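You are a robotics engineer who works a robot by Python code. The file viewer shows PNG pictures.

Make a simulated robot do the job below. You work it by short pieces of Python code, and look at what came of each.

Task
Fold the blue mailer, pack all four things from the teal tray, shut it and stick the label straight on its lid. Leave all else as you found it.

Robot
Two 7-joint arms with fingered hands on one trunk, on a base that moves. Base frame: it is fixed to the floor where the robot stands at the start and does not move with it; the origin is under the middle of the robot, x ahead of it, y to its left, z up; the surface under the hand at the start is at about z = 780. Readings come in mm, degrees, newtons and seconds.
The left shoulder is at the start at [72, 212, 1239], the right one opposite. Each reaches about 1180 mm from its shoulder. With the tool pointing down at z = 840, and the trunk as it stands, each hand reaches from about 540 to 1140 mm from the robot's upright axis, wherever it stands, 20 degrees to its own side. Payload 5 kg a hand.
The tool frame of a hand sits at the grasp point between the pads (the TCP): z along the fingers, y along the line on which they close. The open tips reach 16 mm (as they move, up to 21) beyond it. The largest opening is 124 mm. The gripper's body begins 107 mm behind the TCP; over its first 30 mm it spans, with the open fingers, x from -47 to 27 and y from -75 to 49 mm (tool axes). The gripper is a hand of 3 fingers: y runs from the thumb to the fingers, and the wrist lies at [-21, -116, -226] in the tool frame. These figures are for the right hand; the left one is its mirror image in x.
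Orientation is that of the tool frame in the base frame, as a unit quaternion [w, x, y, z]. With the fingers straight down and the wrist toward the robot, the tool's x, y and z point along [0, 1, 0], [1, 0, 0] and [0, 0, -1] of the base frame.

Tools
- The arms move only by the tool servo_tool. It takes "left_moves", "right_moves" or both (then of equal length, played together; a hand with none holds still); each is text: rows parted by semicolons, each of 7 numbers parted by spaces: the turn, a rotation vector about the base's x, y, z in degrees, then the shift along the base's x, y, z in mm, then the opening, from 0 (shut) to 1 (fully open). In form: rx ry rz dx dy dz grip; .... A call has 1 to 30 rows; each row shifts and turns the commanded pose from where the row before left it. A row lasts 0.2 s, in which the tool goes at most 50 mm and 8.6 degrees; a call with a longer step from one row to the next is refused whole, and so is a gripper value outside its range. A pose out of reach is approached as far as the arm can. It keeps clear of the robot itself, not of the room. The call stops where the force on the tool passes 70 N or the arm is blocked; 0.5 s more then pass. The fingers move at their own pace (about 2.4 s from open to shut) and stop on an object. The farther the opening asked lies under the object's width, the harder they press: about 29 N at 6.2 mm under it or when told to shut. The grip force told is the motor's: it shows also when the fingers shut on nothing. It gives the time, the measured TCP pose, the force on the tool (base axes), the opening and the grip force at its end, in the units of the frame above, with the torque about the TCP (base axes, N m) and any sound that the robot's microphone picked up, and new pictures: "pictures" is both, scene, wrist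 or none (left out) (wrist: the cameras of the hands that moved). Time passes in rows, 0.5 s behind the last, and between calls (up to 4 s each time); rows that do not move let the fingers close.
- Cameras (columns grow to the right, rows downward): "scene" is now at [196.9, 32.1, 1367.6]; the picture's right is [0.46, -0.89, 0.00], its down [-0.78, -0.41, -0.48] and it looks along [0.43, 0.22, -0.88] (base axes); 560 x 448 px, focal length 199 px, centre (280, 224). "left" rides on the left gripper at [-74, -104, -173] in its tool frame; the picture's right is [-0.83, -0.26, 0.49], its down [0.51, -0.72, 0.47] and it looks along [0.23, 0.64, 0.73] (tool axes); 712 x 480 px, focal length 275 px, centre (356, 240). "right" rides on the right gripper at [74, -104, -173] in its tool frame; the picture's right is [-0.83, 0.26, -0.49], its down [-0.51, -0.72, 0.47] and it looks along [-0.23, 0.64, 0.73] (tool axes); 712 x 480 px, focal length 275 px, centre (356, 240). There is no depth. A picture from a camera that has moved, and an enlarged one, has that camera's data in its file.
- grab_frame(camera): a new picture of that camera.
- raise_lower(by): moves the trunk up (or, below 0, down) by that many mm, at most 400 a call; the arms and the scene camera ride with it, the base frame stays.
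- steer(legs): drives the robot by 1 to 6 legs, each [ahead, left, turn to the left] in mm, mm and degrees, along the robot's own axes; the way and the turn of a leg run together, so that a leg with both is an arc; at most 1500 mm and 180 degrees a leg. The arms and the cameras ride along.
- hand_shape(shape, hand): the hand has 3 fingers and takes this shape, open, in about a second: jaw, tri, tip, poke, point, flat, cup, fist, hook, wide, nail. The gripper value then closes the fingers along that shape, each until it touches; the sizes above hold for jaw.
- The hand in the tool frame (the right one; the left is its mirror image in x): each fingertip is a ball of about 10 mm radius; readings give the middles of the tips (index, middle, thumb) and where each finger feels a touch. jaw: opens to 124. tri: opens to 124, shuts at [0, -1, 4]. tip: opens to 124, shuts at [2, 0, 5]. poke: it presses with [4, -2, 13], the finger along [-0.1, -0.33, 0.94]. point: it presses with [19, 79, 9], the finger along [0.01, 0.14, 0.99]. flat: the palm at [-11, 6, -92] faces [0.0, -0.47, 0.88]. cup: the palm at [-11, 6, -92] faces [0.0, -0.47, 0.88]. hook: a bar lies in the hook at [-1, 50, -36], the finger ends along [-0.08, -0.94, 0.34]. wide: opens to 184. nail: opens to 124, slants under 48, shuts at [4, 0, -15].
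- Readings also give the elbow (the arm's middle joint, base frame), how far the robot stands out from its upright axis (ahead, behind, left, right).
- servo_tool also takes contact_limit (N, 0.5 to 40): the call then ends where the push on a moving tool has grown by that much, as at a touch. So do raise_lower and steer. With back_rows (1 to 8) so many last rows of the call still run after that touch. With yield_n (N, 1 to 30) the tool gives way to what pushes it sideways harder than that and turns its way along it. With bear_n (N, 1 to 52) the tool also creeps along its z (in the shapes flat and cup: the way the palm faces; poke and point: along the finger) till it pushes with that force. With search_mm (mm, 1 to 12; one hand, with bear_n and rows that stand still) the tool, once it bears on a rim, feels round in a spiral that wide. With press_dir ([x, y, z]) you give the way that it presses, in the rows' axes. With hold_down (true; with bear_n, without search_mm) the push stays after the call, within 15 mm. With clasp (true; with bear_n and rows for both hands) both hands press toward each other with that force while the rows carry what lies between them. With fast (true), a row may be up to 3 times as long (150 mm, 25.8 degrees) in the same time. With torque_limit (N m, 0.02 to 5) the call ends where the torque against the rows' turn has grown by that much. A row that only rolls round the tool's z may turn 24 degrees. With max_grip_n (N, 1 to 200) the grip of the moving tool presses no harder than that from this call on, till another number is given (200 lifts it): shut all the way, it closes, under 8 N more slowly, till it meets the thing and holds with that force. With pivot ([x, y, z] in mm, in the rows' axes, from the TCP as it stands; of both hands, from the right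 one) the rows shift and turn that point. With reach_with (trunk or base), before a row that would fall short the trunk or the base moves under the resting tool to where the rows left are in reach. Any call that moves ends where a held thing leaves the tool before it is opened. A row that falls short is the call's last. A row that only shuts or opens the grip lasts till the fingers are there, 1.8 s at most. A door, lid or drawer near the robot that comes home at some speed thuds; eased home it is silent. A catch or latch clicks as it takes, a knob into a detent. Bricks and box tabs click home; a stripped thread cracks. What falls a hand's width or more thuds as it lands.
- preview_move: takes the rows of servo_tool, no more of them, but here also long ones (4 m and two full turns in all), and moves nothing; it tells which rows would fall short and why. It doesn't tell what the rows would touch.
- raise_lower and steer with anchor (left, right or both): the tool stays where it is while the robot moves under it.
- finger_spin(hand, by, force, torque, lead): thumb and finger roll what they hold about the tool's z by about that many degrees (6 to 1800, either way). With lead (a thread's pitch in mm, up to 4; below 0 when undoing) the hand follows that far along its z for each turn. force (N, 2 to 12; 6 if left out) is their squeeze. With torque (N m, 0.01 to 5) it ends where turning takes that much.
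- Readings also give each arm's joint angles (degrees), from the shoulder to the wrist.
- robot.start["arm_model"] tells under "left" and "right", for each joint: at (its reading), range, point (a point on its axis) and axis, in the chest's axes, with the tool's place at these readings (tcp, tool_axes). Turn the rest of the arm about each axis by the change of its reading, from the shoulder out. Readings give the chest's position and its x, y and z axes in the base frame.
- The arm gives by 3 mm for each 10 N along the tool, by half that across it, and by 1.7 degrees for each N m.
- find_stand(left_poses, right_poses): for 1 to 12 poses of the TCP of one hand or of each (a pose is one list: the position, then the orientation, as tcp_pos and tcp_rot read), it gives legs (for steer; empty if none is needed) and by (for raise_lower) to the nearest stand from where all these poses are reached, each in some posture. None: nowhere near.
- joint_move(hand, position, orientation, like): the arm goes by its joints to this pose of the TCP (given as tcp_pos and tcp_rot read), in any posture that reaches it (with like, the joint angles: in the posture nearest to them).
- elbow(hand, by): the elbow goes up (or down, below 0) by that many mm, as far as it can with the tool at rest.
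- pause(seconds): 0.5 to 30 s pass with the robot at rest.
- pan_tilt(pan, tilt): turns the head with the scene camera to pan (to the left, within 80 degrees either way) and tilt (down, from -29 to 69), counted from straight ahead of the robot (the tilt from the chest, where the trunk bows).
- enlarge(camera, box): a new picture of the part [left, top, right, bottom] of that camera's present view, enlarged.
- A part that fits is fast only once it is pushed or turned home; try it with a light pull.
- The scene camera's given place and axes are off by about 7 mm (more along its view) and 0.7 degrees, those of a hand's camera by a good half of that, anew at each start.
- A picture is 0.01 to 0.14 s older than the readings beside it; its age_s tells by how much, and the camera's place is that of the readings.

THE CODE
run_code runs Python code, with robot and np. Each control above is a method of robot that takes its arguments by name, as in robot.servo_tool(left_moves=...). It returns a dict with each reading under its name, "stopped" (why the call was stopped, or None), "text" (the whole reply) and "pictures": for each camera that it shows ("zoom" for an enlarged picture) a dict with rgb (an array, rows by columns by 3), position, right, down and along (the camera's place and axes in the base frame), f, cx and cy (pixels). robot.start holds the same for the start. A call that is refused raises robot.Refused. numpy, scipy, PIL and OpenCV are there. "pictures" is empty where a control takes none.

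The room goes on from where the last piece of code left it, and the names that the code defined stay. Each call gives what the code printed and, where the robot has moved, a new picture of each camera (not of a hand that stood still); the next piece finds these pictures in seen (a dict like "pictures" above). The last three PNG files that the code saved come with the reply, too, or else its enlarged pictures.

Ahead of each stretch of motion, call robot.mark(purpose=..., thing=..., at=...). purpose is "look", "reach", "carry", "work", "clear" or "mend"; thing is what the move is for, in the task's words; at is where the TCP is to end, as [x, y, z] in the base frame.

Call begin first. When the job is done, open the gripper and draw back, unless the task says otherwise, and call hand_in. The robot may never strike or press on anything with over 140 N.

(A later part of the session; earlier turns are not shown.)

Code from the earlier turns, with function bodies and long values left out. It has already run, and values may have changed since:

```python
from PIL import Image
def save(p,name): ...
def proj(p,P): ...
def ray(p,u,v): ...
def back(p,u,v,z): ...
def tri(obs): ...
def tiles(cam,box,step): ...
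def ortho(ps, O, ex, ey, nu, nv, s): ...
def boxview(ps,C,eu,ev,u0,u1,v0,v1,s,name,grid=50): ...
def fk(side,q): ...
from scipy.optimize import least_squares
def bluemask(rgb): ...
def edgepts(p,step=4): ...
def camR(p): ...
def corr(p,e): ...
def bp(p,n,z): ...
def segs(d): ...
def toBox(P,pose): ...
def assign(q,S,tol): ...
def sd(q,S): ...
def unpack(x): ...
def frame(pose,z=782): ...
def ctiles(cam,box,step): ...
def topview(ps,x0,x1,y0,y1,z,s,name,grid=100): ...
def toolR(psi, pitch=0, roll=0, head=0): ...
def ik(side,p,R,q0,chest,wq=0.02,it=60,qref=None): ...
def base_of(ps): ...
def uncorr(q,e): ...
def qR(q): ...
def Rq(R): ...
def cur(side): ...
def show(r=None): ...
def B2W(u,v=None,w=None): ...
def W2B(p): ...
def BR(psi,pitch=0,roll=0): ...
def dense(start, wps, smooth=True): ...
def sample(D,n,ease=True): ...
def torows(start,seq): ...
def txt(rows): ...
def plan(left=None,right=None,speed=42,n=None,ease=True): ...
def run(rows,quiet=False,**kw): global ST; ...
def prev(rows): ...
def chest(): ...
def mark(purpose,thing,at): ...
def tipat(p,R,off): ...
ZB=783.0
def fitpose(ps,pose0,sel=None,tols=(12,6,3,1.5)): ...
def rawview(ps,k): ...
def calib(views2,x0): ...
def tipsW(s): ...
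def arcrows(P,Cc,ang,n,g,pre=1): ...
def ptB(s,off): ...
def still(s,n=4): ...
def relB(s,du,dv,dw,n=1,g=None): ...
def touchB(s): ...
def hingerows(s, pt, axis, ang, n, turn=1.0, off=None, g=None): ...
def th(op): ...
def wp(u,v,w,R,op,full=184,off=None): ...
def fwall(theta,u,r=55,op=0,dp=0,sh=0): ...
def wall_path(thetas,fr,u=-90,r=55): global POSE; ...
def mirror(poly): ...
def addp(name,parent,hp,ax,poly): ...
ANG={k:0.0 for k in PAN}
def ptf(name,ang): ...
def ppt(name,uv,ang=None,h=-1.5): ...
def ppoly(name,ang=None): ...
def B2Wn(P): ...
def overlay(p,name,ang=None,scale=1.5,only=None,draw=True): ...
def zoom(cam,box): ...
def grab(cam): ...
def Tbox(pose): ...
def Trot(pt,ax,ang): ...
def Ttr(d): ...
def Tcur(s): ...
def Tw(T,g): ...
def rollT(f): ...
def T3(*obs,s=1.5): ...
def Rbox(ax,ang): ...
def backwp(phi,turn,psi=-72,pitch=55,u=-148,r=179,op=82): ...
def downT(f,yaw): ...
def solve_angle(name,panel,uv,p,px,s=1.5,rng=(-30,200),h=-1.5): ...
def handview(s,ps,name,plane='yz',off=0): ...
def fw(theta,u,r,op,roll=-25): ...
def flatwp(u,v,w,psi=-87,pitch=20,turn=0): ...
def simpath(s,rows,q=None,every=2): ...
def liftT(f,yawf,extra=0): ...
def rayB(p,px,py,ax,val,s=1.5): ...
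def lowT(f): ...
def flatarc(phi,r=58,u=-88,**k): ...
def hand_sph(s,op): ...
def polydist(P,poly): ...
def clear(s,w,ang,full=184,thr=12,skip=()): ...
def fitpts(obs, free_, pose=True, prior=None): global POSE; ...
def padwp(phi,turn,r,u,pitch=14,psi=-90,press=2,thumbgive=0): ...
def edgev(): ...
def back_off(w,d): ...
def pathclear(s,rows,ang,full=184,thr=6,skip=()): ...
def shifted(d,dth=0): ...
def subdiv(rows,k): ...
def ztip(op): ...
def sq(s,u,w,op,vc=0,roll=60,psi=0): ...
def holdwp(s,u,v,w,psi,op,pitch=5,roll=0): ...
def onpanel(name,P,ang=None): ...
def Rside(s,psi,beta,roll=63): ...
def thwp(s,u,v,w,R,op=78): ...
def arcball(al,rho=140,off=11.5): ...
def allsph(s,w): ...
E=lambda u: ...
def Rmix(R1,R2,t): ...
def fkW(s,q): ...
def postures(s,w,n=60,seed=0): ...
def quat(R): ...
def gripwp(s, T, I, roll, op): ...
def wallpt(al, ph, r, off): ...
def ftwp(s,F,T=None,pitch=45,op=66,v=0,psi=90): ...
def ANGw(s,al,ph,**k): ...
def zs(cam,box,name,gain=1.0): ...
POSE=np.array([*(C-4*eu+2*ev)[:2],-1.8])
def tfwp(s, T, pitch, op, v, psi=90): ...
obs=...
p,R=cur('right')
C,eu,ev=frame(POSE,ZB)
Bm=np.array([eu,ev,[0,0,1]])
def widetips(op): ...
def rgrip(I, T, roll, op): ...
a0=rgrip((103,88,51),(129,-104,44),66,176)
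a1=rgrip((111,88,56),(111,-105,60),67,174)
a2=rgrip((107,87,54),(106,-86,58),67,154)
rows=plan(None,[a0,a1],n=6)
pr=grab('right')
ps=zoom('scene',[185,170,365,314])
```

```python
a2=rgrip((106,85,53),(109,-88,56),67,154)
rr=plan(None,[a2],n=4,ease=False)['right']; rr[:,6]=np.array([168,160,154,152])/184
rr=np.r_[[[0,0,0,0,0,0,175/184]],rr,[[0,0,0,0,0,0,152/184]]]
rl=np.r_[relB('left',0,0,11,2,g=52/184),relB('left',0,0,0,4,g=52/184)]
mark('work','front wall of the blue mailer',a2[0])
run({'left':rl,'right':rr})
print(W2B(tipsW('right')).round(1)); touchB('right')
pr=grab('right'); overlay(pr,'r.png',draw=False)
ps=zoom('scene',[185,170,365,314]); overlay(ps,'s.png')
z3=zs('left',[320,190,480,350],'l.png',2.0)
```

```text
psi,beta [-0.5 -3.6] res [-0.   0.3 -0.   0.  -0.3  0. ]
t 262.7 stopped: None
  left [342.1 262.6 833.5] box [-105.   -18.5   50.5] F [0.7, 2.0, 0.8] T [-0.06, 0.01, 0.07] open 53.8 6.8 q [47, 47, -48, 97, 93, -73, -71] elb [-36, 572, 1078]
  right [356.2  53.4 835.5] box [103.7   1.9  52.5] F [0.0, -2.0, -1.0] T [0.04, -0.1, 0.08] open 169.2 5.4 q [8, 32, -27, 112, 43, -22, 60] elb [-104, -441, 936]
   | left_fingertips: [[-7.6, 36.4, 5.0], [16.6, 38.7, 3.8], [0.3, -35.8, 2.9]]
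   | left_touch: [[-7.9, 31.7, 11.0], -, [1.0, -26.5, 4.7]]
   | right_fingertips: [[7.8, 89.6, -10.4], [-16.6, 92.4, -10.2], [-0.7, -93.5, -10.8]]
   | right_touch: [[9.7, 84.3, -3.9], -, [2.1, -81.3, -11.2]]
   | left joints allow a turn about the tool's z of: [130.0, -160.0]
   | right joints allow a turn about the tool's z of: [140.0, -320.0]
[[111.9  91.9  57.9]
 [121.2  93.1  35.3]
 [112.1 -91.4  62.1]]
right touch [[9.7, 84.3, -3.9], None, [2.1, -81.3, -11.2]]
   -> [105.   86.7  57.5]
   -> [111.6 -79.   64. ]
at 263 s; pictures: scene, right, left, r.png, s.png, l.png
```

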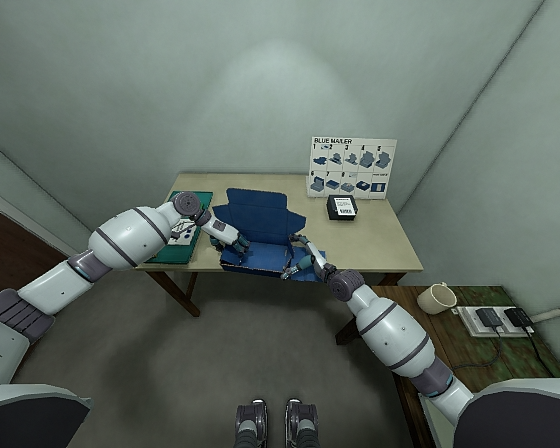

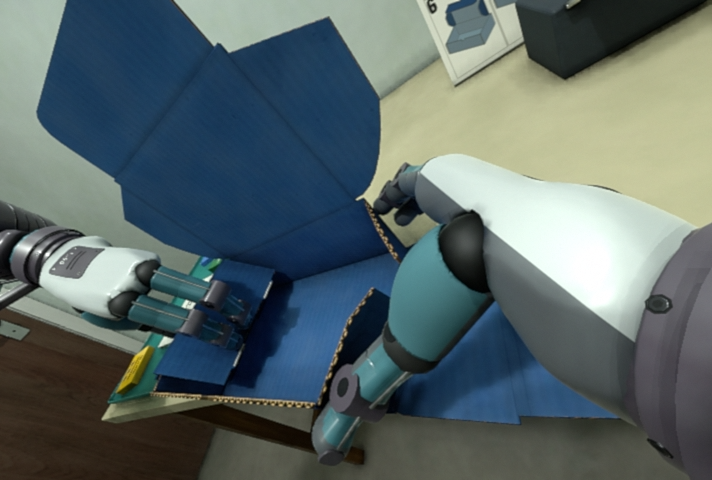

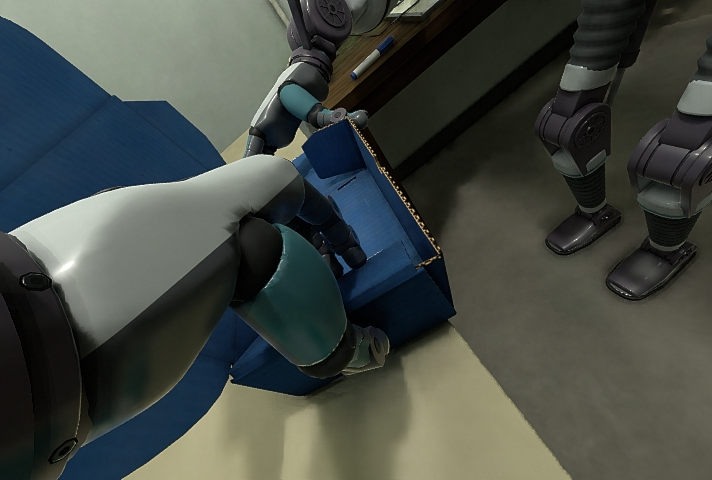

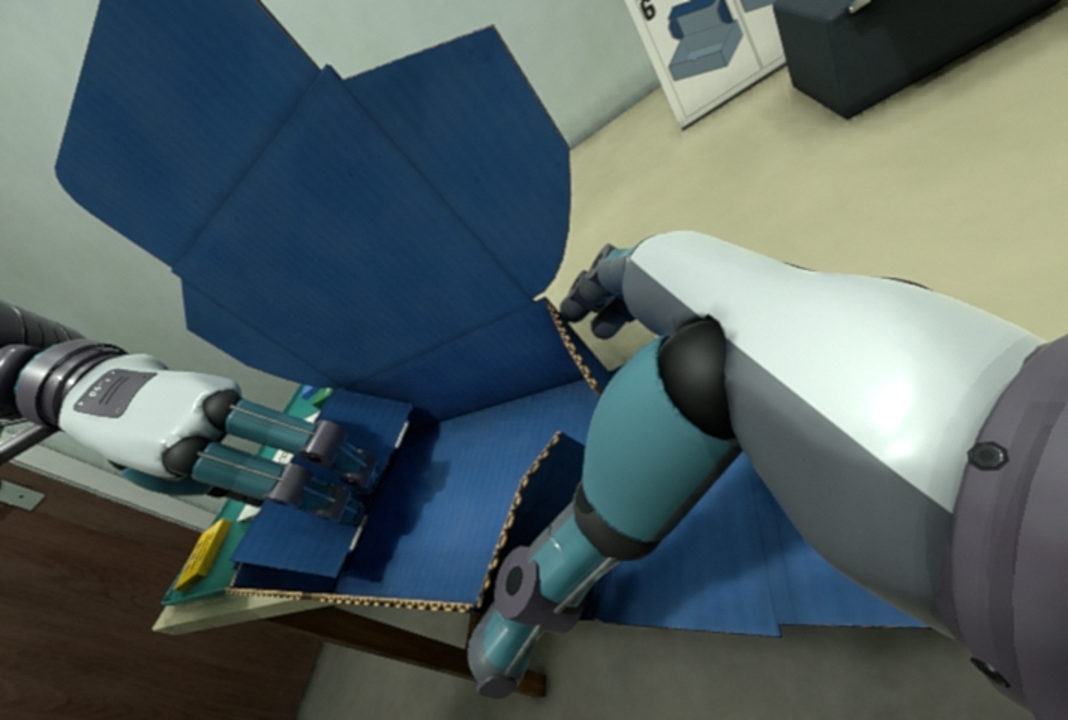

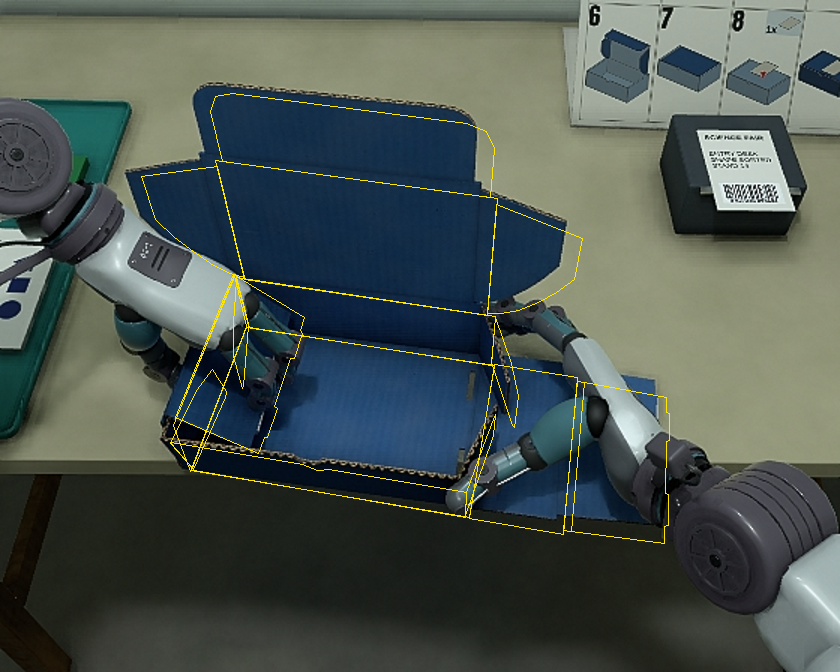

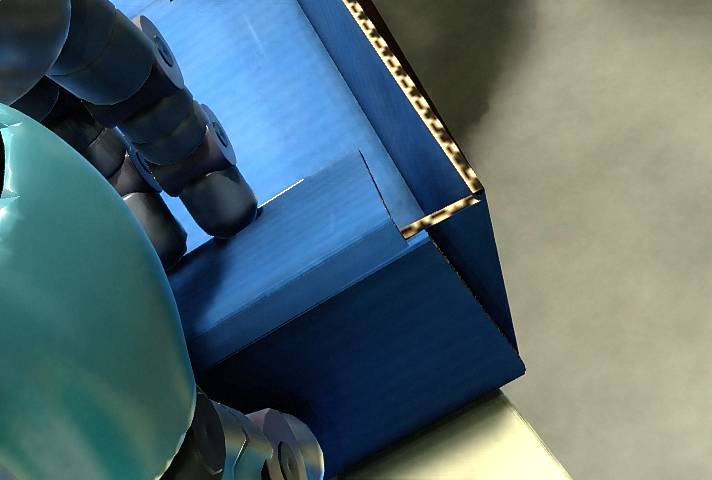

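```python
z=zoom('right',[190,245,330,405]); 
def gam(z,name,g=0.5,gain=1.0): Image.fromarray(np.clip(255*gain*(z['rgb']/255.)**g,0,255).astype(np.uint8)).save(name)
gam(z,'r.png',0.5,1.3); zr=z
z=zoom('left',[215,300,335,410]); gam(z,'l.png',0.5,1.2); zl=z
z=zoom('scene',[222,222,262,262]); gam(z,'s.png',0.6,1.2); zsn=z
```

```text
at 263 s; pictures: r.png, l.png, s.png
```

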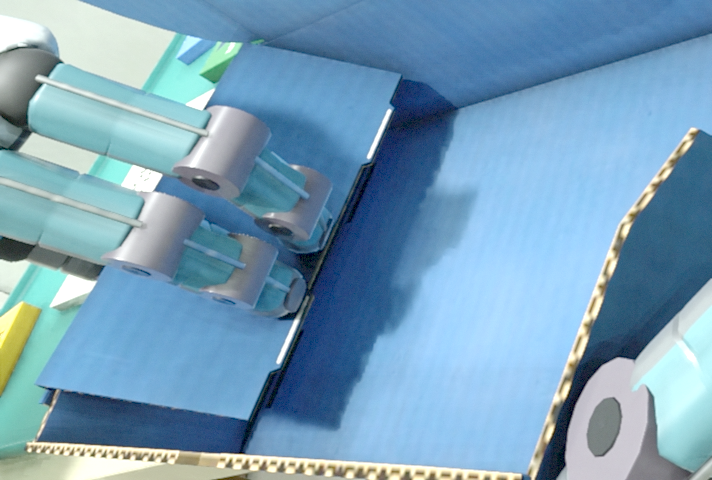

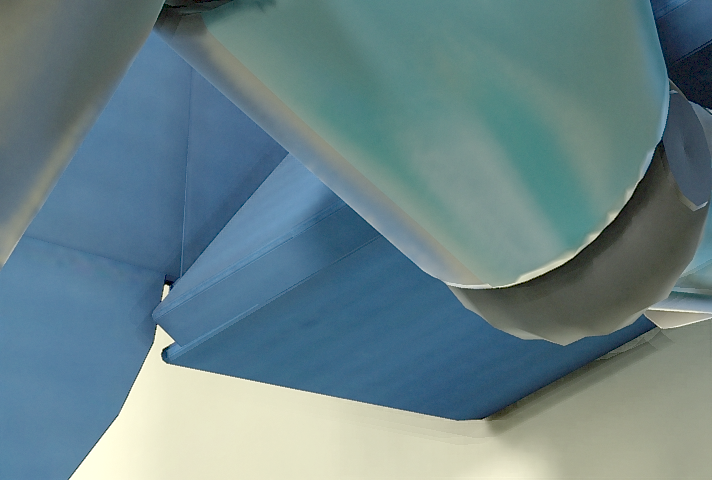

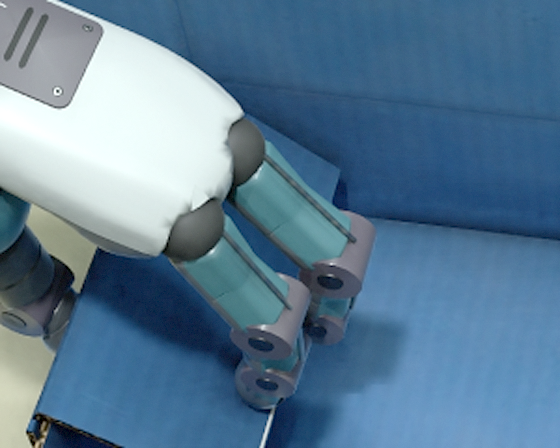

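```python
k=1.5
obs=[(z3,360*k,150*k,'iL',(-280.5,-70.4)),(z3,392*k,218*k,'iL',(-205,-73.3)),(z3,409*k,247*k,'sL',(-198.5,-73.3)),(z3,427*k,234*k,'oL',(-198.5,-77.3)),(z3,524*k,372*k,'oL',(-120.3,-77.3)),(z3,481*k,193*k,'F',(-117.3,-153.8)),
(zr,249*k,420*k,'iL',(-280.5,-70.4)),(zr,402*k,75*k,'iL',(-280.5,70.4)),(zr,36*k,384*k,'iL',(-205,-73.3)),(zr,245*k,44*k,'iL',(-205,73.3)),(zr,28*k,447*k,'F',(-117.3,-153.8)),(zr,533*k,478*k,'F',(117.3,-153.8)),
(zl,163*k,358*k,'oL',(-198.5,77.3)),(zl,175*k,345*k,'sL',(-198.5,73.3)),(zl,153*k,318*k,'iL',(-205,73.3)),(zl,470*k,420*k,'oL',(-120.3,77.3)),
(ps,126,172,'fL',(-177.6,272)),(ps,567,221,'fR',(177.6,272)),(ps,655,379,'iR',(280.5,70.4)),(ps,559,519,'oR',(198.5,-77.3))]
fitpts(obs,['oL','sL','iL','F','B'])
ANG['eBL']=90; ANG['eFL']=90
def ovg(z,name,g=0.5,gain=1.3,**k):
    q=dict(z); q['rgb']=np.clip(255*gain*(z['rgb']/255.)**g,0,255).astype(np.uint8); overlay(q,name,**k)
ovg(zr,'r.png',only=['base','eBL','eFL']); ovg(zl,'l.png'); overlay(ps,'s.png')
print(W2B(tipsW('left')).round(1)); print(W2B(tipsW('right')).round(1))
```

```text
pose [364.2 167.3   0.4] {'oL': 89.4, 'sL': 17.6, 'iL': 110.3, 'F': 79.0, 'B': 89.8} res [0.7 1.3 0.3 0.4 0.8 0.5 1.3 0.1 1.9 0.9 2.1 0.9 1.8 3.  1.3 2.7 0.7 0.1
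 2.1 3. ]
[[ -59.1  -30.5   48.1]
 [ -55.9   -6.4   49.5]
 [-130.9  -19.7   45. ]]
[[ 125.3   81.    57.9]
 [ 134.8   81.8   35.3]
 [ 118.9 -102.2   62.1]]
at 263 s; pictures: r.png, l.png, s.png
```

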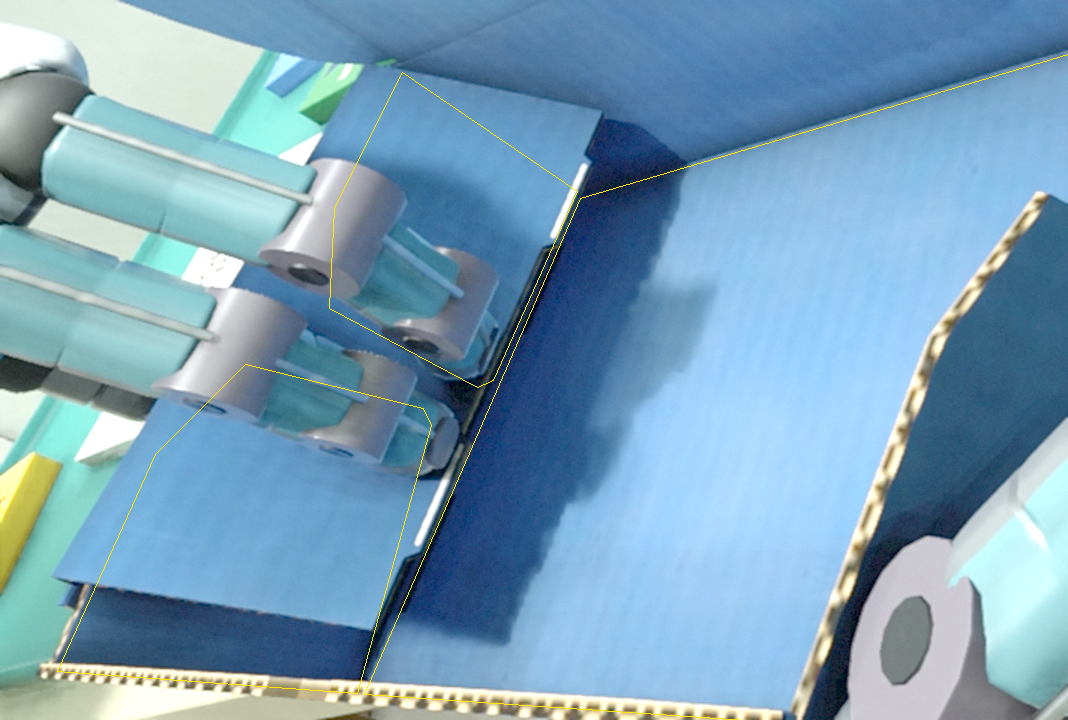

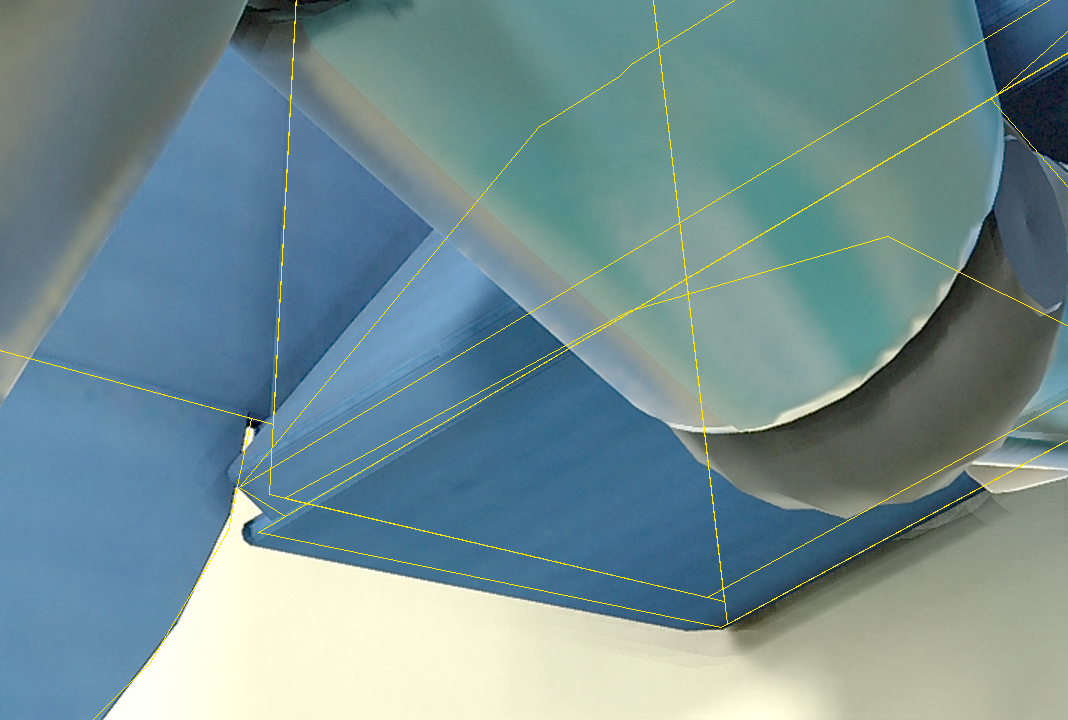

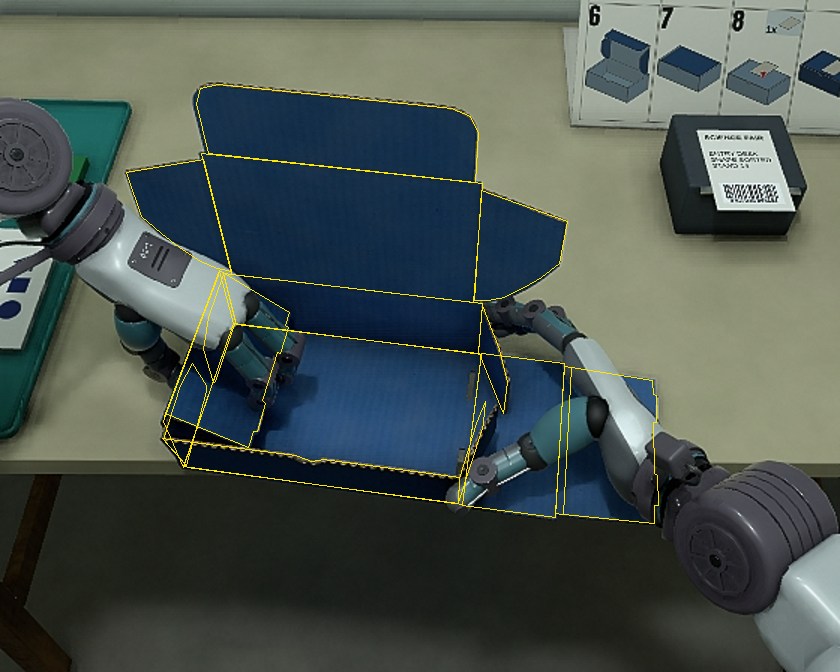

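```python
b0=rgrip((131,100,56),(125,-104,60),67,184)
b1=rgrip((115,100,53),(115,-104,57),67,184)
rows=plan(None,[b0,b1],n=5); rows['right'][:,6]=1
print(rows['right'].round(1))
mark('mend','front wall of the blue mailer',b1[0])
run(rows)
print(W2B(tipsW('right')).round(1)); touchB('right')
pr=grab('right'); overlay(pr,'r.png')
ps=zoom('scene',[185,170,365,314]); overlay(ps,'s.png')
```

```text
psi,beta [-2.9 -3.3] res [-0.  -0.2  0.   0.   0.2 -0. ]
psi,beta [-1.2 -3.3] res [-0.  -0.2  0.   0.   0.2 -0. ]
[[-0.  -0.1  0.   1.3  0.3 -0.9  1. ]
 [-0.  -0.1  0.1  2.1  0.4 -1.4  1. ]
 [-0.  -0.1  0.1  2.2  0.4 -1.4  1. ]
 [-0.  -0.1  0.3  1.9  2.4 -1.7  1. ]
 [ 0.   0.   1.4 -0.5 11.  -2.5  1. ]]
t 264.2 stopped: None
  left [342.3 263.1 833.4] box [-95.9 -21.2  50.4] F [3.0, 4.6, 1.9] T [0.0, -0.06, 0.0] open 53.8 8.8 q [47, 47, -48, 97, 93, -73, -70] elb [-36, 572, 1078]
  right [362.2  66.  826.8] box [101.3  -2.6  43.8] F [-0.6, -4.7, 1.5] T [0.04, 0.07, 0.39] open 183.8 0.1 q [12, 33, -31, 109, 46, -21, 58] elb [-77, -441, 942]
   | left_fingertips: [[-9.1, 34.4, 5.3], [14.8, 38.3, 4.5], [1.1, -37.2, 3.1]]
   | left_touch: [[-9.2, 29.7, 11.4], -, [0.4, -28.6, 3.6]]
   | right_fingertips: [[9.0, 101.1, -19.4], [-16.1, 102.6, -18.5], [0.1, -103.6, -19.9]]
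   | right_touch: [-, -, [4.1, -88.5, -18.2]]
   | right joints allow a turn about the tool's z of: [140.0, -320.0]
[[ 117.    99.1   53. ]
 [ 126.    98.9   29.6]
 [ 118.1 -105.7   58.5]]
right touch [None, None, [4.1, -88.5, -18.2]]
   -> [115.2 -90.4  60.5]
at 264 s; pictures: scene, right, r.png, s.png
```

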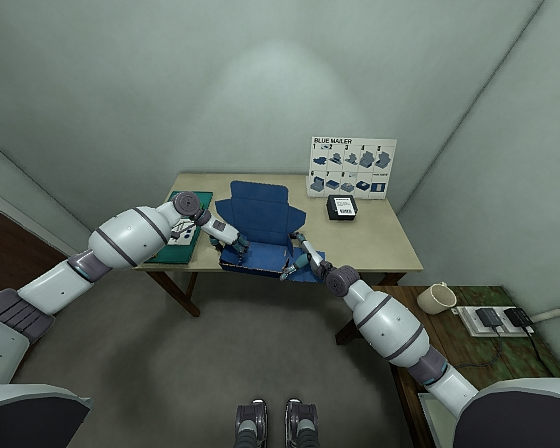

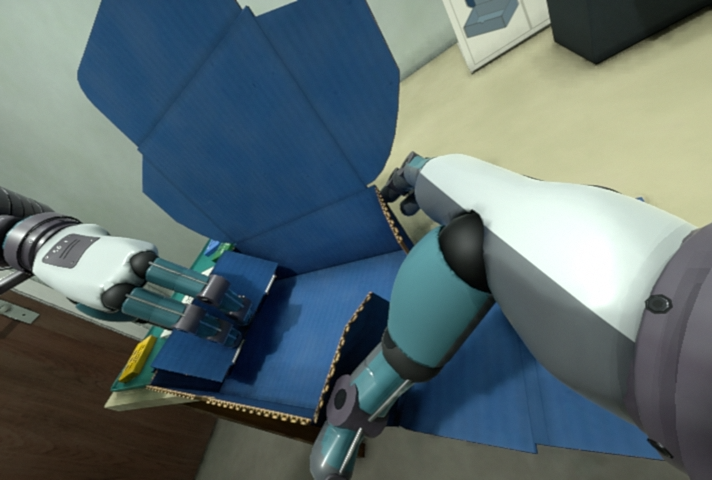

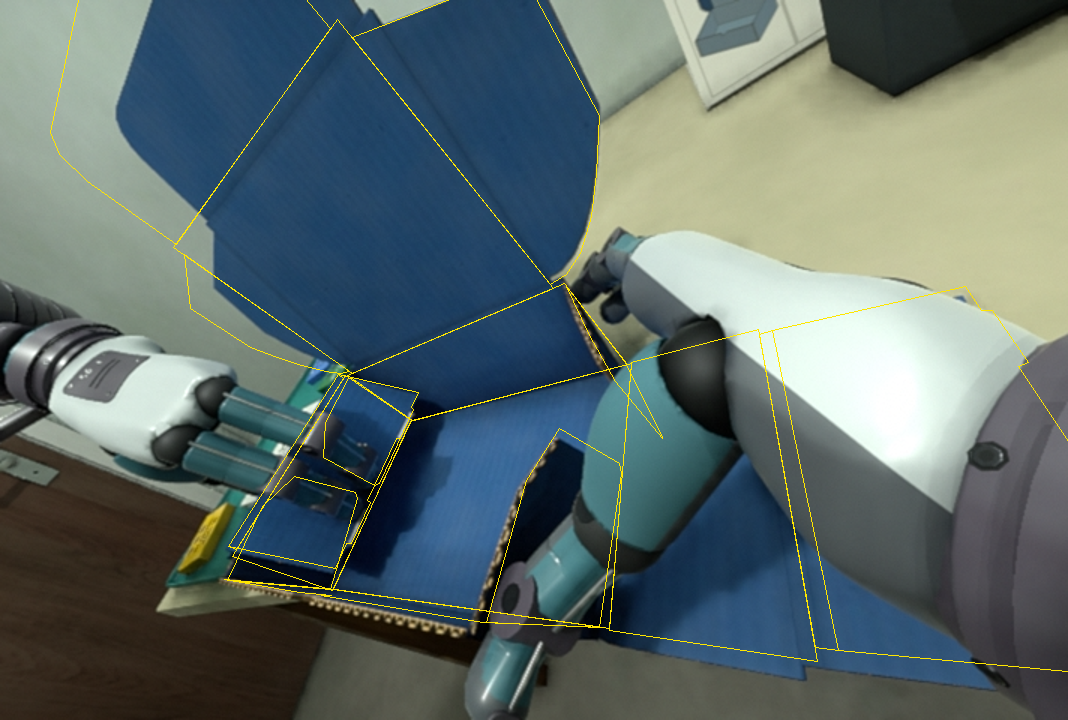

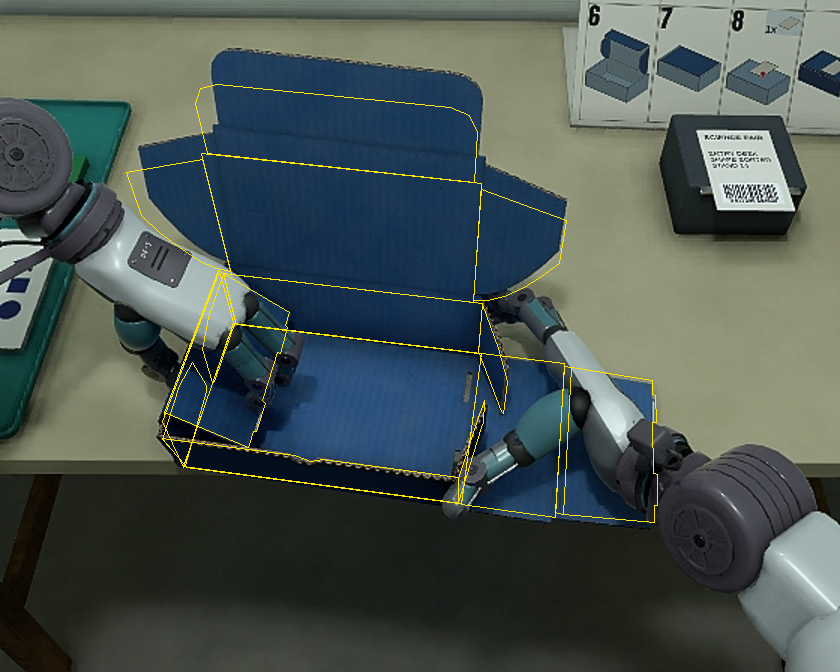

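```python
Tl=W2B(tipsW('left'))[2]; print(Tl)
wl=ftwp('left',(61,84),T=(-Tl[0]-0.5,46),v=-20)
print(wl[2]*184)
c1=rgrip((105,98,52),(116,-105,57),67,184)
c2=rgrip((97,86,48),(103,-89,53),67,154)
r1=plan([wl],[c1],n=3,ease=False); r1['left'][:,6]=wl[2]
r2=torows((c1[0],c1[1]),sample(dense(c1,[c2]),4,False)); r2[:,6]=np.array([174,164,154,150])/184
rr=np.r_[r1['right'],r2,[[0,0,0,0,0,0,150/184]]]; rl=np.r_[r1['left'],[[0,0,0,0,0,0,wl[2]]]*5]
print(rr.round(1))
mark('work','long walls of the blue mailer',c2[0])
run({'left':rl,'right':rr})
print(W2B(tipsW('right')).round(1)); touchB('right')
pr=grab('right'); overlay(pr,'r.png')
ps=zoom('scene',[185,170,365,314]); overlay(ps,'s.png')
z3=zs('left',[300,190,500,370],'l.png',2.0)
```

```text
[-132.76667456  -18.66003373   44.77651651]
59.76471322881403
psi,beta [ 1.9 -3.6] res [-0.   0.2 -0.   0.  -0.2  0. ]
psi,beta [ 0.5 -4.2] res [ 0.  -0.7  0.  -0.   0.7 -0. ]
[[ 0.1 -0.   0.9 -0.5  2.1  0.1  1. ]
 [ 0.1 -0.   0.9 -0.5  2.1  0.1  1. ]
 [ 0.1 -0.   0.9 -0.5  2.1  0.1  1. ]
 [-0.   0.2 -0.3  0.7 -0.6  0.4  0.9]
 [-0.   0.2 -0.3  0.7 -0.6  0.4  0.9]
 [-0.   0.2 -0.4  0.7 -0.6  0.4  0.8]
 [-0.   0.2 -0.3  0.7 -0.6  0.4  0.8]
 [ 0.   0.   0.   0.   0.   0.   0.8]]
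t 266.3 stopped: None
  left [339.9 266.  851.3] box [-98.9 -23.6  68.3] F [-0.1, 4.7, 1.5] T [0.08, 0.05, -0.01] open 57.9 4.4 q [39, 46, -38, 89, 116, -74, -87] elb [-69, 566, 1050]
  right [364.6  70.9 828.5] box [96.4 -0.2 45.5] F [0.9, -3.6, 0.3] T [0.01, -0.04, 0.08] open 161.8 13.9 q [13, 34, -32, 109, 47, -21, 58] elb [-69, -446, 944]
   | left_fingertips: [[-9.0, 36.3, 5.1], [14.8, 38.3, 4.5], [0.5, -42.2, 4.3]]
   | left_touch: [[-8.6, 29.2, 11.8], -, [0.0, -33.7, 8.5]]
   | right_fingertips: [[8.2, 87.1, -9.3], [-16.1, 89.9, -9.2], [-1.0, -88.3, -7.3]]
   | right_touch: [[8.4, 78.3, -15.4], [-17.1, 81.1, -8.3], [-0.9, -74.5, -19.9]]
   | left joints allow a turn about the tool's z of: [110.0, -60.0]
   | right joints allow a turn about the tool's z of: [140.0, -320.0]
[[101.5  87.5  50.1]
 [110.9  88.7  27.5]
 [103.8 -88.1  54.1]]
right touch [[8.4, 78.3, -15.4], [-17.1, 81.1, -8.3], [-0.9, -74.5, -19.9]]
   -> [107.1  79.   53.3]
   -> [110.5  79.8  26.9]
   -> [115.3 -73.9  58. ]
at 266 s; pictures: scene, right, left, r.png, s.png, l.png
```

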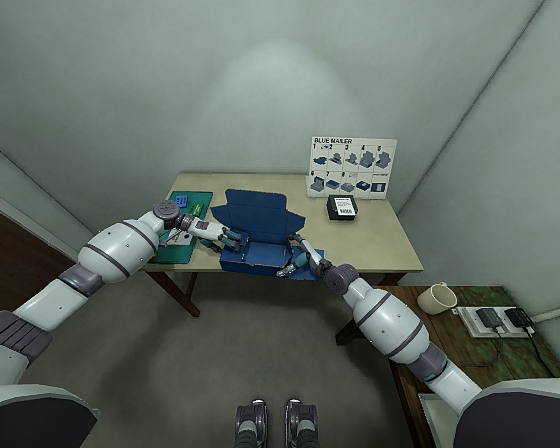

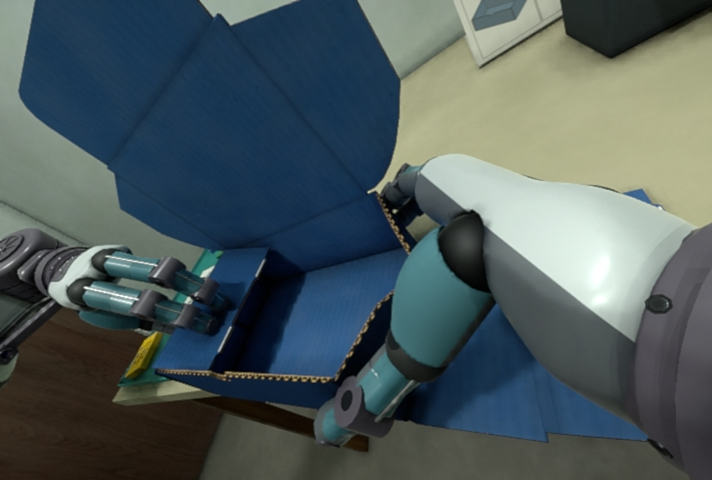

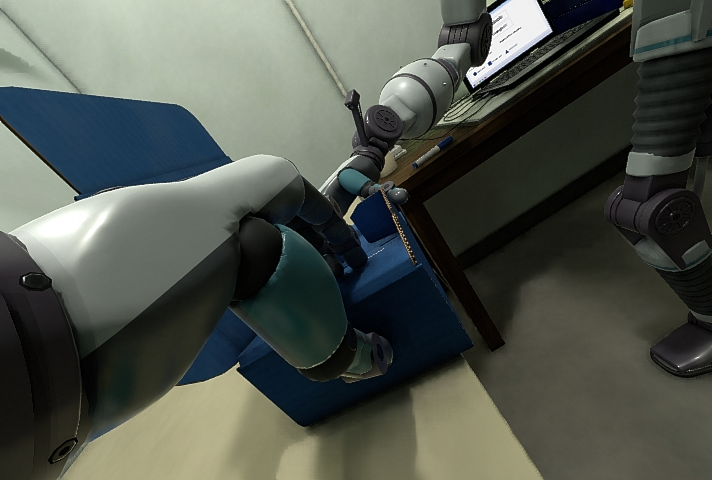

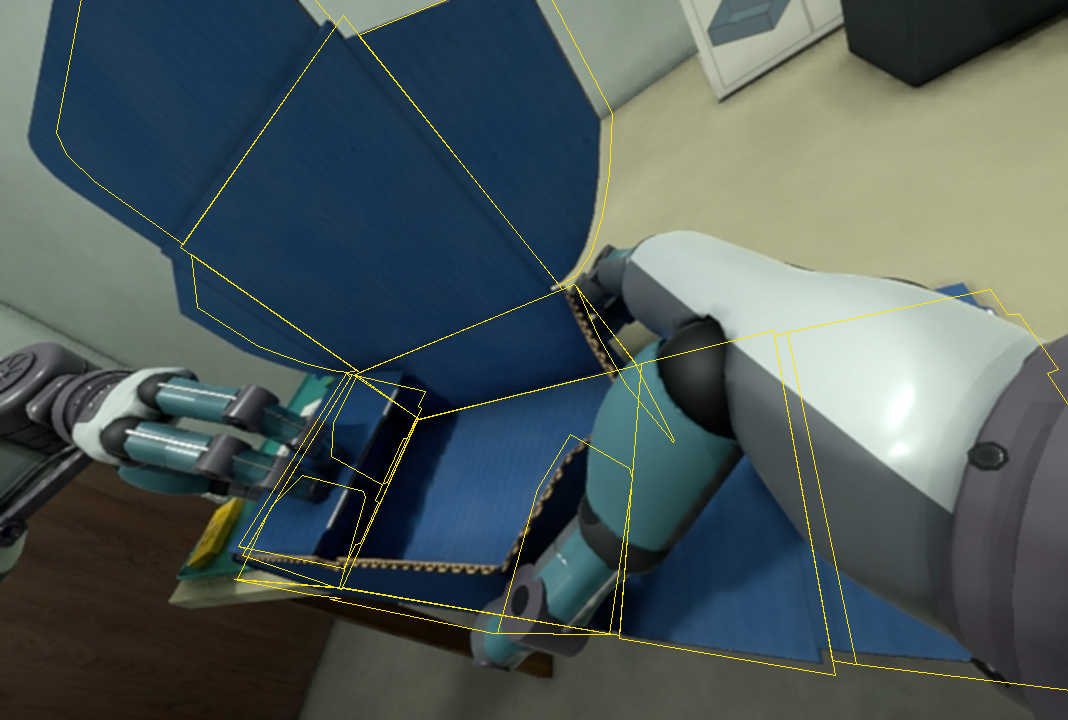

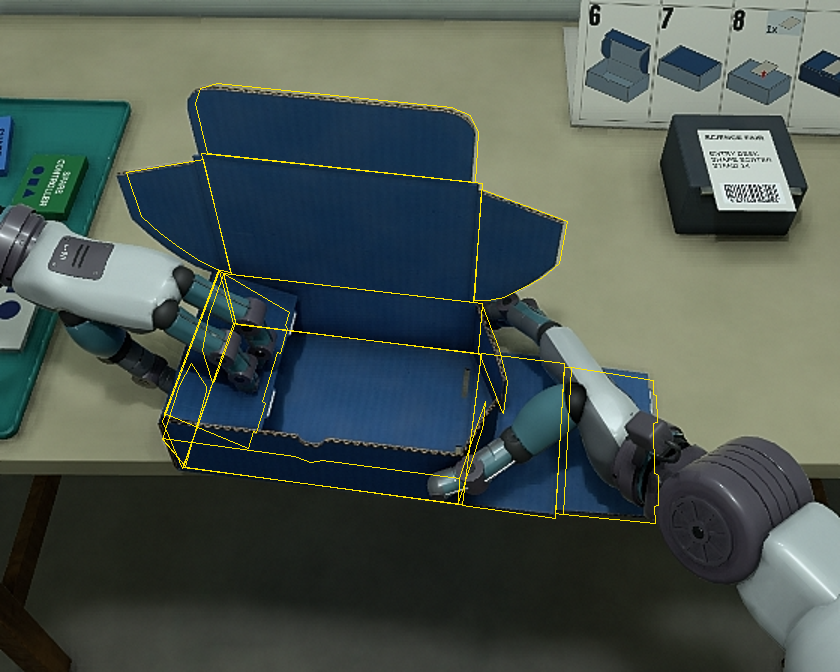

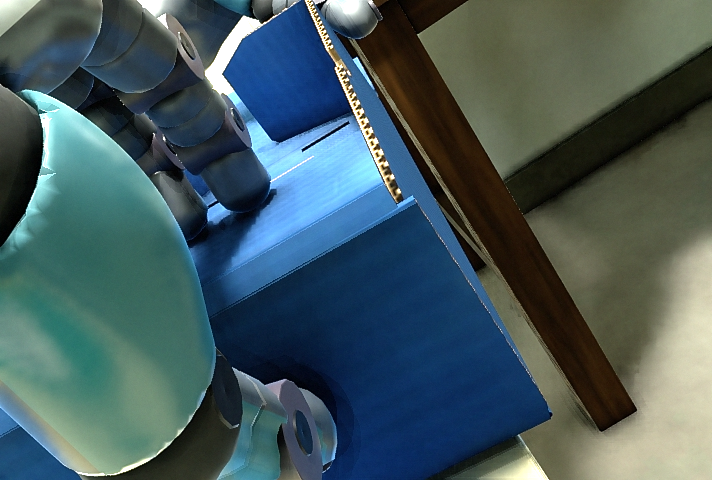

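```python
k=1.5
obs=[(z3,415*k,200*k,'oL',(-198.5,-77.3)),(z3,550*k,416*k,'oL',(-120.3,-77.3)),(z3,400*k,205*k,'F',(-117.3,-153.8)),
(ps,118,173,'fL',(-177.6,272)),(ps,562,221,'fR',(177.6,272)),(ps,646,373,'iR',(280.5,70.4)),(ps,553,513,'oR',(198.5,-77.3)),(ps,463,454,'F',(117.3,-153.8)),(ps,297,294,'iL',(-280.5,70.4)),
(pr,507,570,'F',(117.3,-153.8)),(pr,822,663,'oR',(198.5,-77.3)),(pr,404,373,'iL',(-280.5,70.4)),(pr,566,285,'B',(117.3,154))]
ANG['sL']=30
fitpts(obs,['oL','iL','F','B'])
print(W2B(tipsW('left')).round(1)); print(W2B(tipsW('right')).round(1))
W=[ftwp('left',wallpt(90,ph,r,10.5),T=(131.5,tw),v=-17) for ph,r,tw in ((120,57,42),(140,55,36),(160,53,31),(176,52,27))]
for w in W: print(W2B(w[0]).round(1),round(w[2]*184,1), clear('left',w,ANG,thr=8,skip=('iL','sL','oL','eBL','eFL')))
rows=plan(W,None,n=10,ease=False); print(rows['left'].round(2)); simpath('left',rows['left'],every=3)
```

```text
pose [363.7 170.7   1.6] {'oL': 89.5, 'iL': 72.2, 'F': 91.7, 'B': 90.0} res [2.2 1.1 1.3 2.4 2.6 1.7 0.7 2.3 0.8 1.7 2.1 2.5 0.7]
[[ -61.6  -30.8   80.7]
 [ -59.6   -7.1   82.1]
 [-131.2  -19.9   44.8]]
[[106.8  85.7  50.1]
 [116.2  86.7  27.5]
 [105.3 -89.9  54.1]]
[-96.6 -20.5  56.2] 52.8 []
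[-101.3  -20.5   44.8] 40.2 []
[-108.3  -20.5   36.3] 24.6 []
[-114.9  -20.5   31.4] 10.8 []
[[ 3.39  0.01  0.33  0.14  0.17 -3.09  0.32]
 [ 3.39  0.01  0.33  0.14  0.17 -3.09  0.31]
 [ 3.39  0.01  0.33  0.14  0.17 -3.09  0.3 ]
 [ 3.4   0.02  0.29  0.12  0.37 -3.32  0.28]
 [ 3.47  0.1   0.   -0.06  2.19 -5.32  0.25]
 [ 3.47  0.1  -0.   -0.06  2.19 -5.32  0.22]
 [ 3.03  0.08 -0.   -0.09  3.28 -4.1   0.18]
 [ 3.    0.08  0.   -0.09  3.33 -4.04  0.14]
 [ 1.81  0.05 -0.   -0.1   3.55 -2.88  0.1 ]
 [ 1.6   0.04  0.   -0.1   3.59 -2.67  0.06]]
0 [40, 47, -40, 90, 114, -72, -84] 0.0 elb [-67, 572, 1058] wr [360, 465, 1006]
3 [44, 49, -45, 94, 104, -69, -76] 0.0 elb [-59, 582, 1075] wr [357, 435, 1029]
6 [47, 49, -50, 97, 94, -69, -69] 0.0 elb [-46, 585, 1086] wr [358, 407, 1040]
9 [49, 49, -53, 98, 88, -70, -65] 0.1 elb [-38, 585, 1091] wr [358, 393, 1044]
at 266 s; pictures: none, as the robot has not moved
```

```python
allrows=rows['left']
mark('work','left side wall of the blue mailer',W[-1][0])
run({'left':allrows[:7]},contact_limit=12)
print(W2B(tipsW('left')).round(1)); touchB('left')
pr=grab('right'); overlay(pr,'r.png',draw=False)
ps=zoom('scene',[185,170,365,314]); overlay(ps,'s.png',draw=False)
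z3=zs('left',[300,190,500,370],'l.png',2.0)
```

```text
t 268.2 stopped: None
  left [339.5 273.1 826.5] box [-103.   -21.3   43.5] F [-0.9, -0.5, 3.2] T [-0.03, -0.01, 0.0] open 38.2 5.1 q [46, 49, -48, 97, 94, -69, -70] elb [-47, 582, 1085]
  right [364.9  71.1 828. ] box [99.6 -1.5 45. ] F [1.2, -0.7, 1.5] T [-0.06, -0.33, -0.23] open 156.2 27.2 q [12, 32, -31, 109, 46, -21, 58] elb [-74, -440, 939]
   | left_fingertips: [[-8.0, 25.7, 5.1], [14.4, 29.0, 5.6], [0.0, -31.3, 4.4]]
   | left_touch: [[-7.7, 19.6, 8.9], -, [0.3, -21.3, 4.5]]
   | right_fingertips: [[9.4, 84.9, -6.0], [-15.0, 87.0, -5.0], [0.0, -86.1, -7.1]]
   | right_touch: [[8.0, 76.2, -15.9], [-15.9, 80.0, -4.4], [-1.1, -76.4, -19.9]]
   | left joints allow a turn about the tool's z of: [140.0, -160.0]
[[ -77.   -29.3   40.4]
 [ -73.7   -6.9   40.3]
 [-133.9  -21.3   36.6]]
left touch [[-7.7, 19.6, 8.9], None, [0.3, -21.3, 4.5]]
   -> [-82.8 -29.   36.2]
   -> [-123.9  -21.    37.3]
at 269 s; pictures: scene, right, left, r.png, s.png, l.png
```

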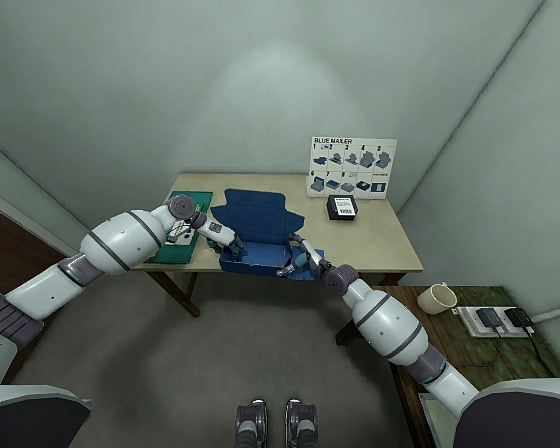

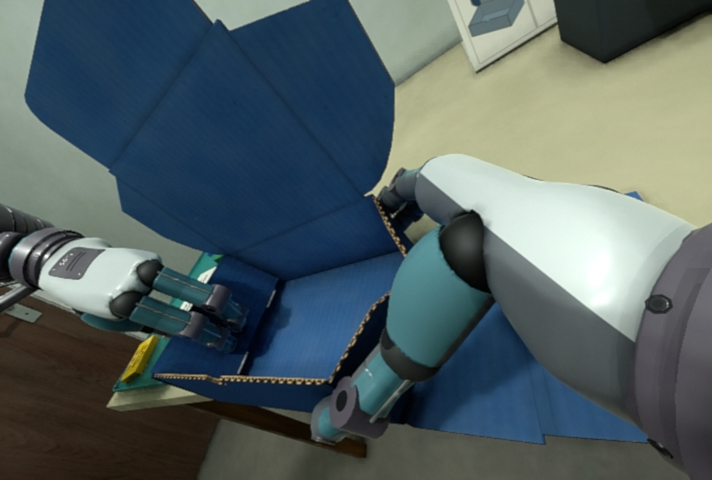

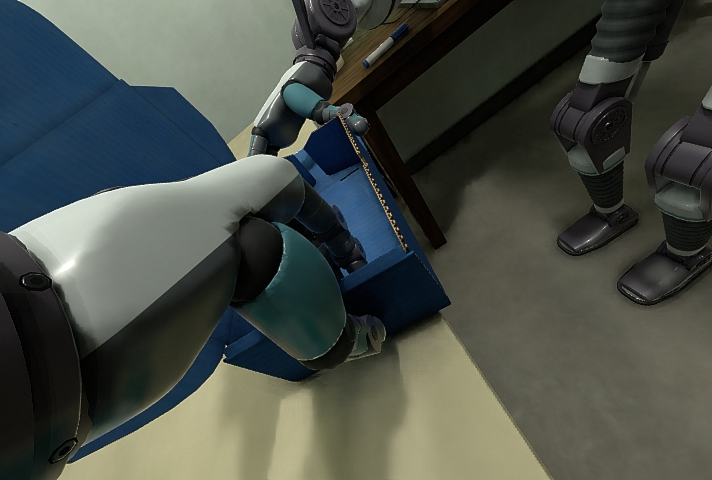

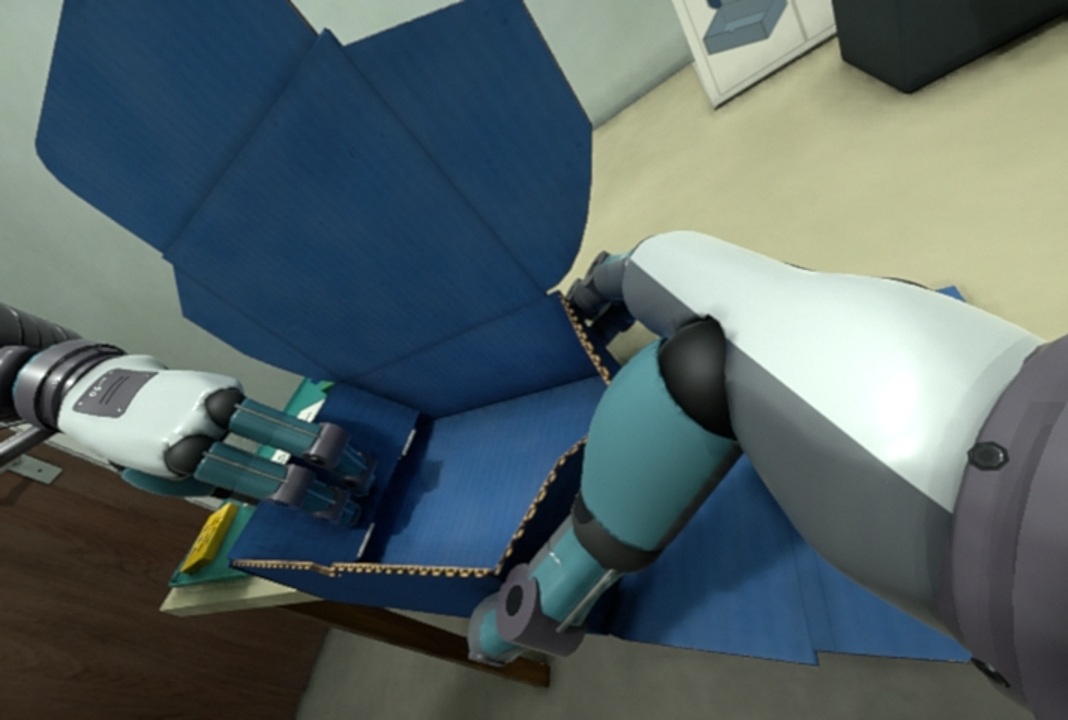

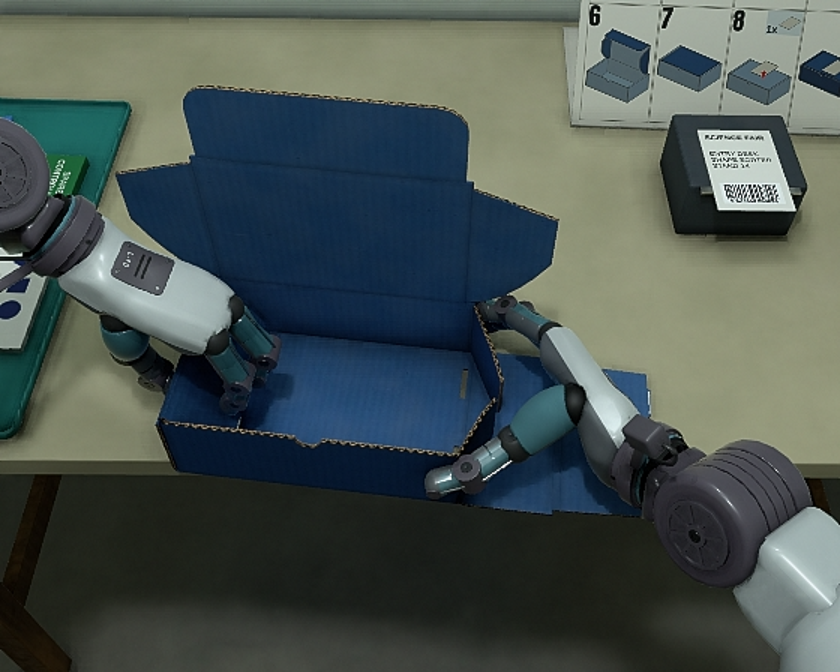

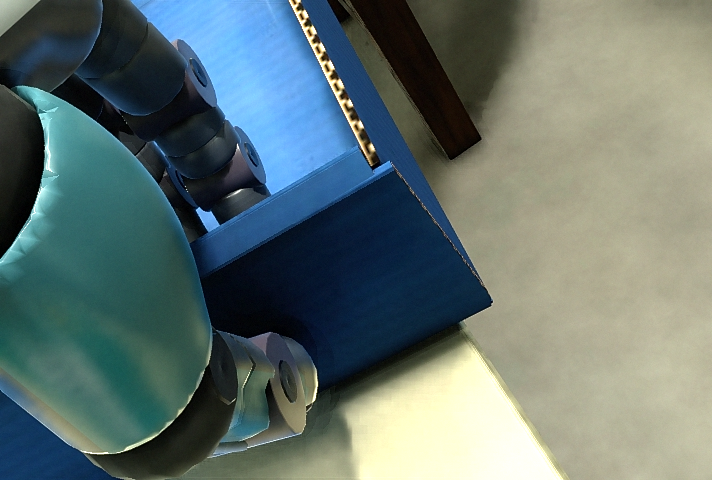

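```python
w1=tfwp('left',(133,30),3,40,-21)
w2=tfwp('left',(132,28),1,10,-21)
r1=plan([w1],None,n=2,ease=False)['left']; r1[:,6]=43/184
r2=torows((w1[0],w1[1]),sample(dense(w1,[w2]),4,False)); r2[:,6]=np.array([28,18,8,0])/184
rl=np.r_[r1,r2,[[0,0,0,0,0,0,0]]]
rr=np.array([[0,0,0,0,0,0,159/184]]*len(rl))
print(rl.round(2))
run({'left':rl,'right':rr})
print(W2B(tipsW('left')).round(1)); touchB('left')
pr=grab('right'); overlay(pr,'r.png',draw=False)
ps=zoom('scene',[185,170,365,314]); overlay(ps,'s.png',draw=False)
z3=zs('left',[300,190,500,370],'l.png',2.0)
```

```text
[[ 0.79  0.1  -0.    0.1   1.6  -4.55  0.23]
 [ 0.79  0.1  -0.    0.1   1.6  -4.55  0.23]
 [ 0.49  0.01 -0.   -0.1   3.42 -0.79  0.15]
 [ 0.49  0.01 -0.   -0.1   3.42 -0.79  0.1 ]
 [ 0.52  0.01 -0.   -0.1   3.59 -0.83  0.04]
 [ 0.49  0.01  0.   -0.1   3.42 -0.79  0.  ]
 [ 0.    0.    0.    0.    0.    0.    0.  ]]
t 271.3 stopped: None
  left [339.4 290.9 813.8] box [-120.8  -20.9   30.8] F [1.6, -1.6, 0.5] T [-0.08, 0.03, 0.04] open 13.1 29.0 q [46, 49, -49, 97, 91, -70, -69] elb [-49, 587, 1087]
  right [363.1  71.6 829.3] box [99.1 -3.3 46.3] F [0.9, 0.6, -0.6] T [0.03, -0.02, 0.02] open 159.4 0.0 q [13, 33, -32, 109, 47, -22, 58] elb [-71, -441, 942]
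   | left_fingertips: [[-7.4, 12.4, 4.2], [16.0, 12.4, 2.9], [0.2, -11.4, 1.3]]
   | left_touch: [[-7.9, 4.8, 4.0], [16.0, 4.2, 2.2], [0.2, -3.9, 1.0]]
   | right_fingertips: [[9.4, 86.7, -7.5], [-15.4, 87.3, -7.0], [1.3, -89.6, -8.6]]
   | right_touch: [[9.2, 77.8, -18.2], [-15.8, 80.3, -7.1], [0.8, -76.0, -19.0]]
   | left joints allow a turn about the tool's z of: [140.0, -210.0]
   | right joints allow a turn about the tool's z of: [140.0, -320.0]
[[-108.3  -28.2   26.8]
 [-108.4   -4.8   28.2]
 [-132.2  -20.7   29.3]]
left touch [[-7.9, 4.8, 4.0], [16.0, 4.2, 2.2], [0.2, -3.9, 1.0]]
   -> [-115.9  -28.7   26.9]
   -> [-116.7   -4.9   28.7]
   -> [-124.7  -20.7   29.7]
at 271 s; pictures: scene, right, left, r.png, s.png, l.png
```

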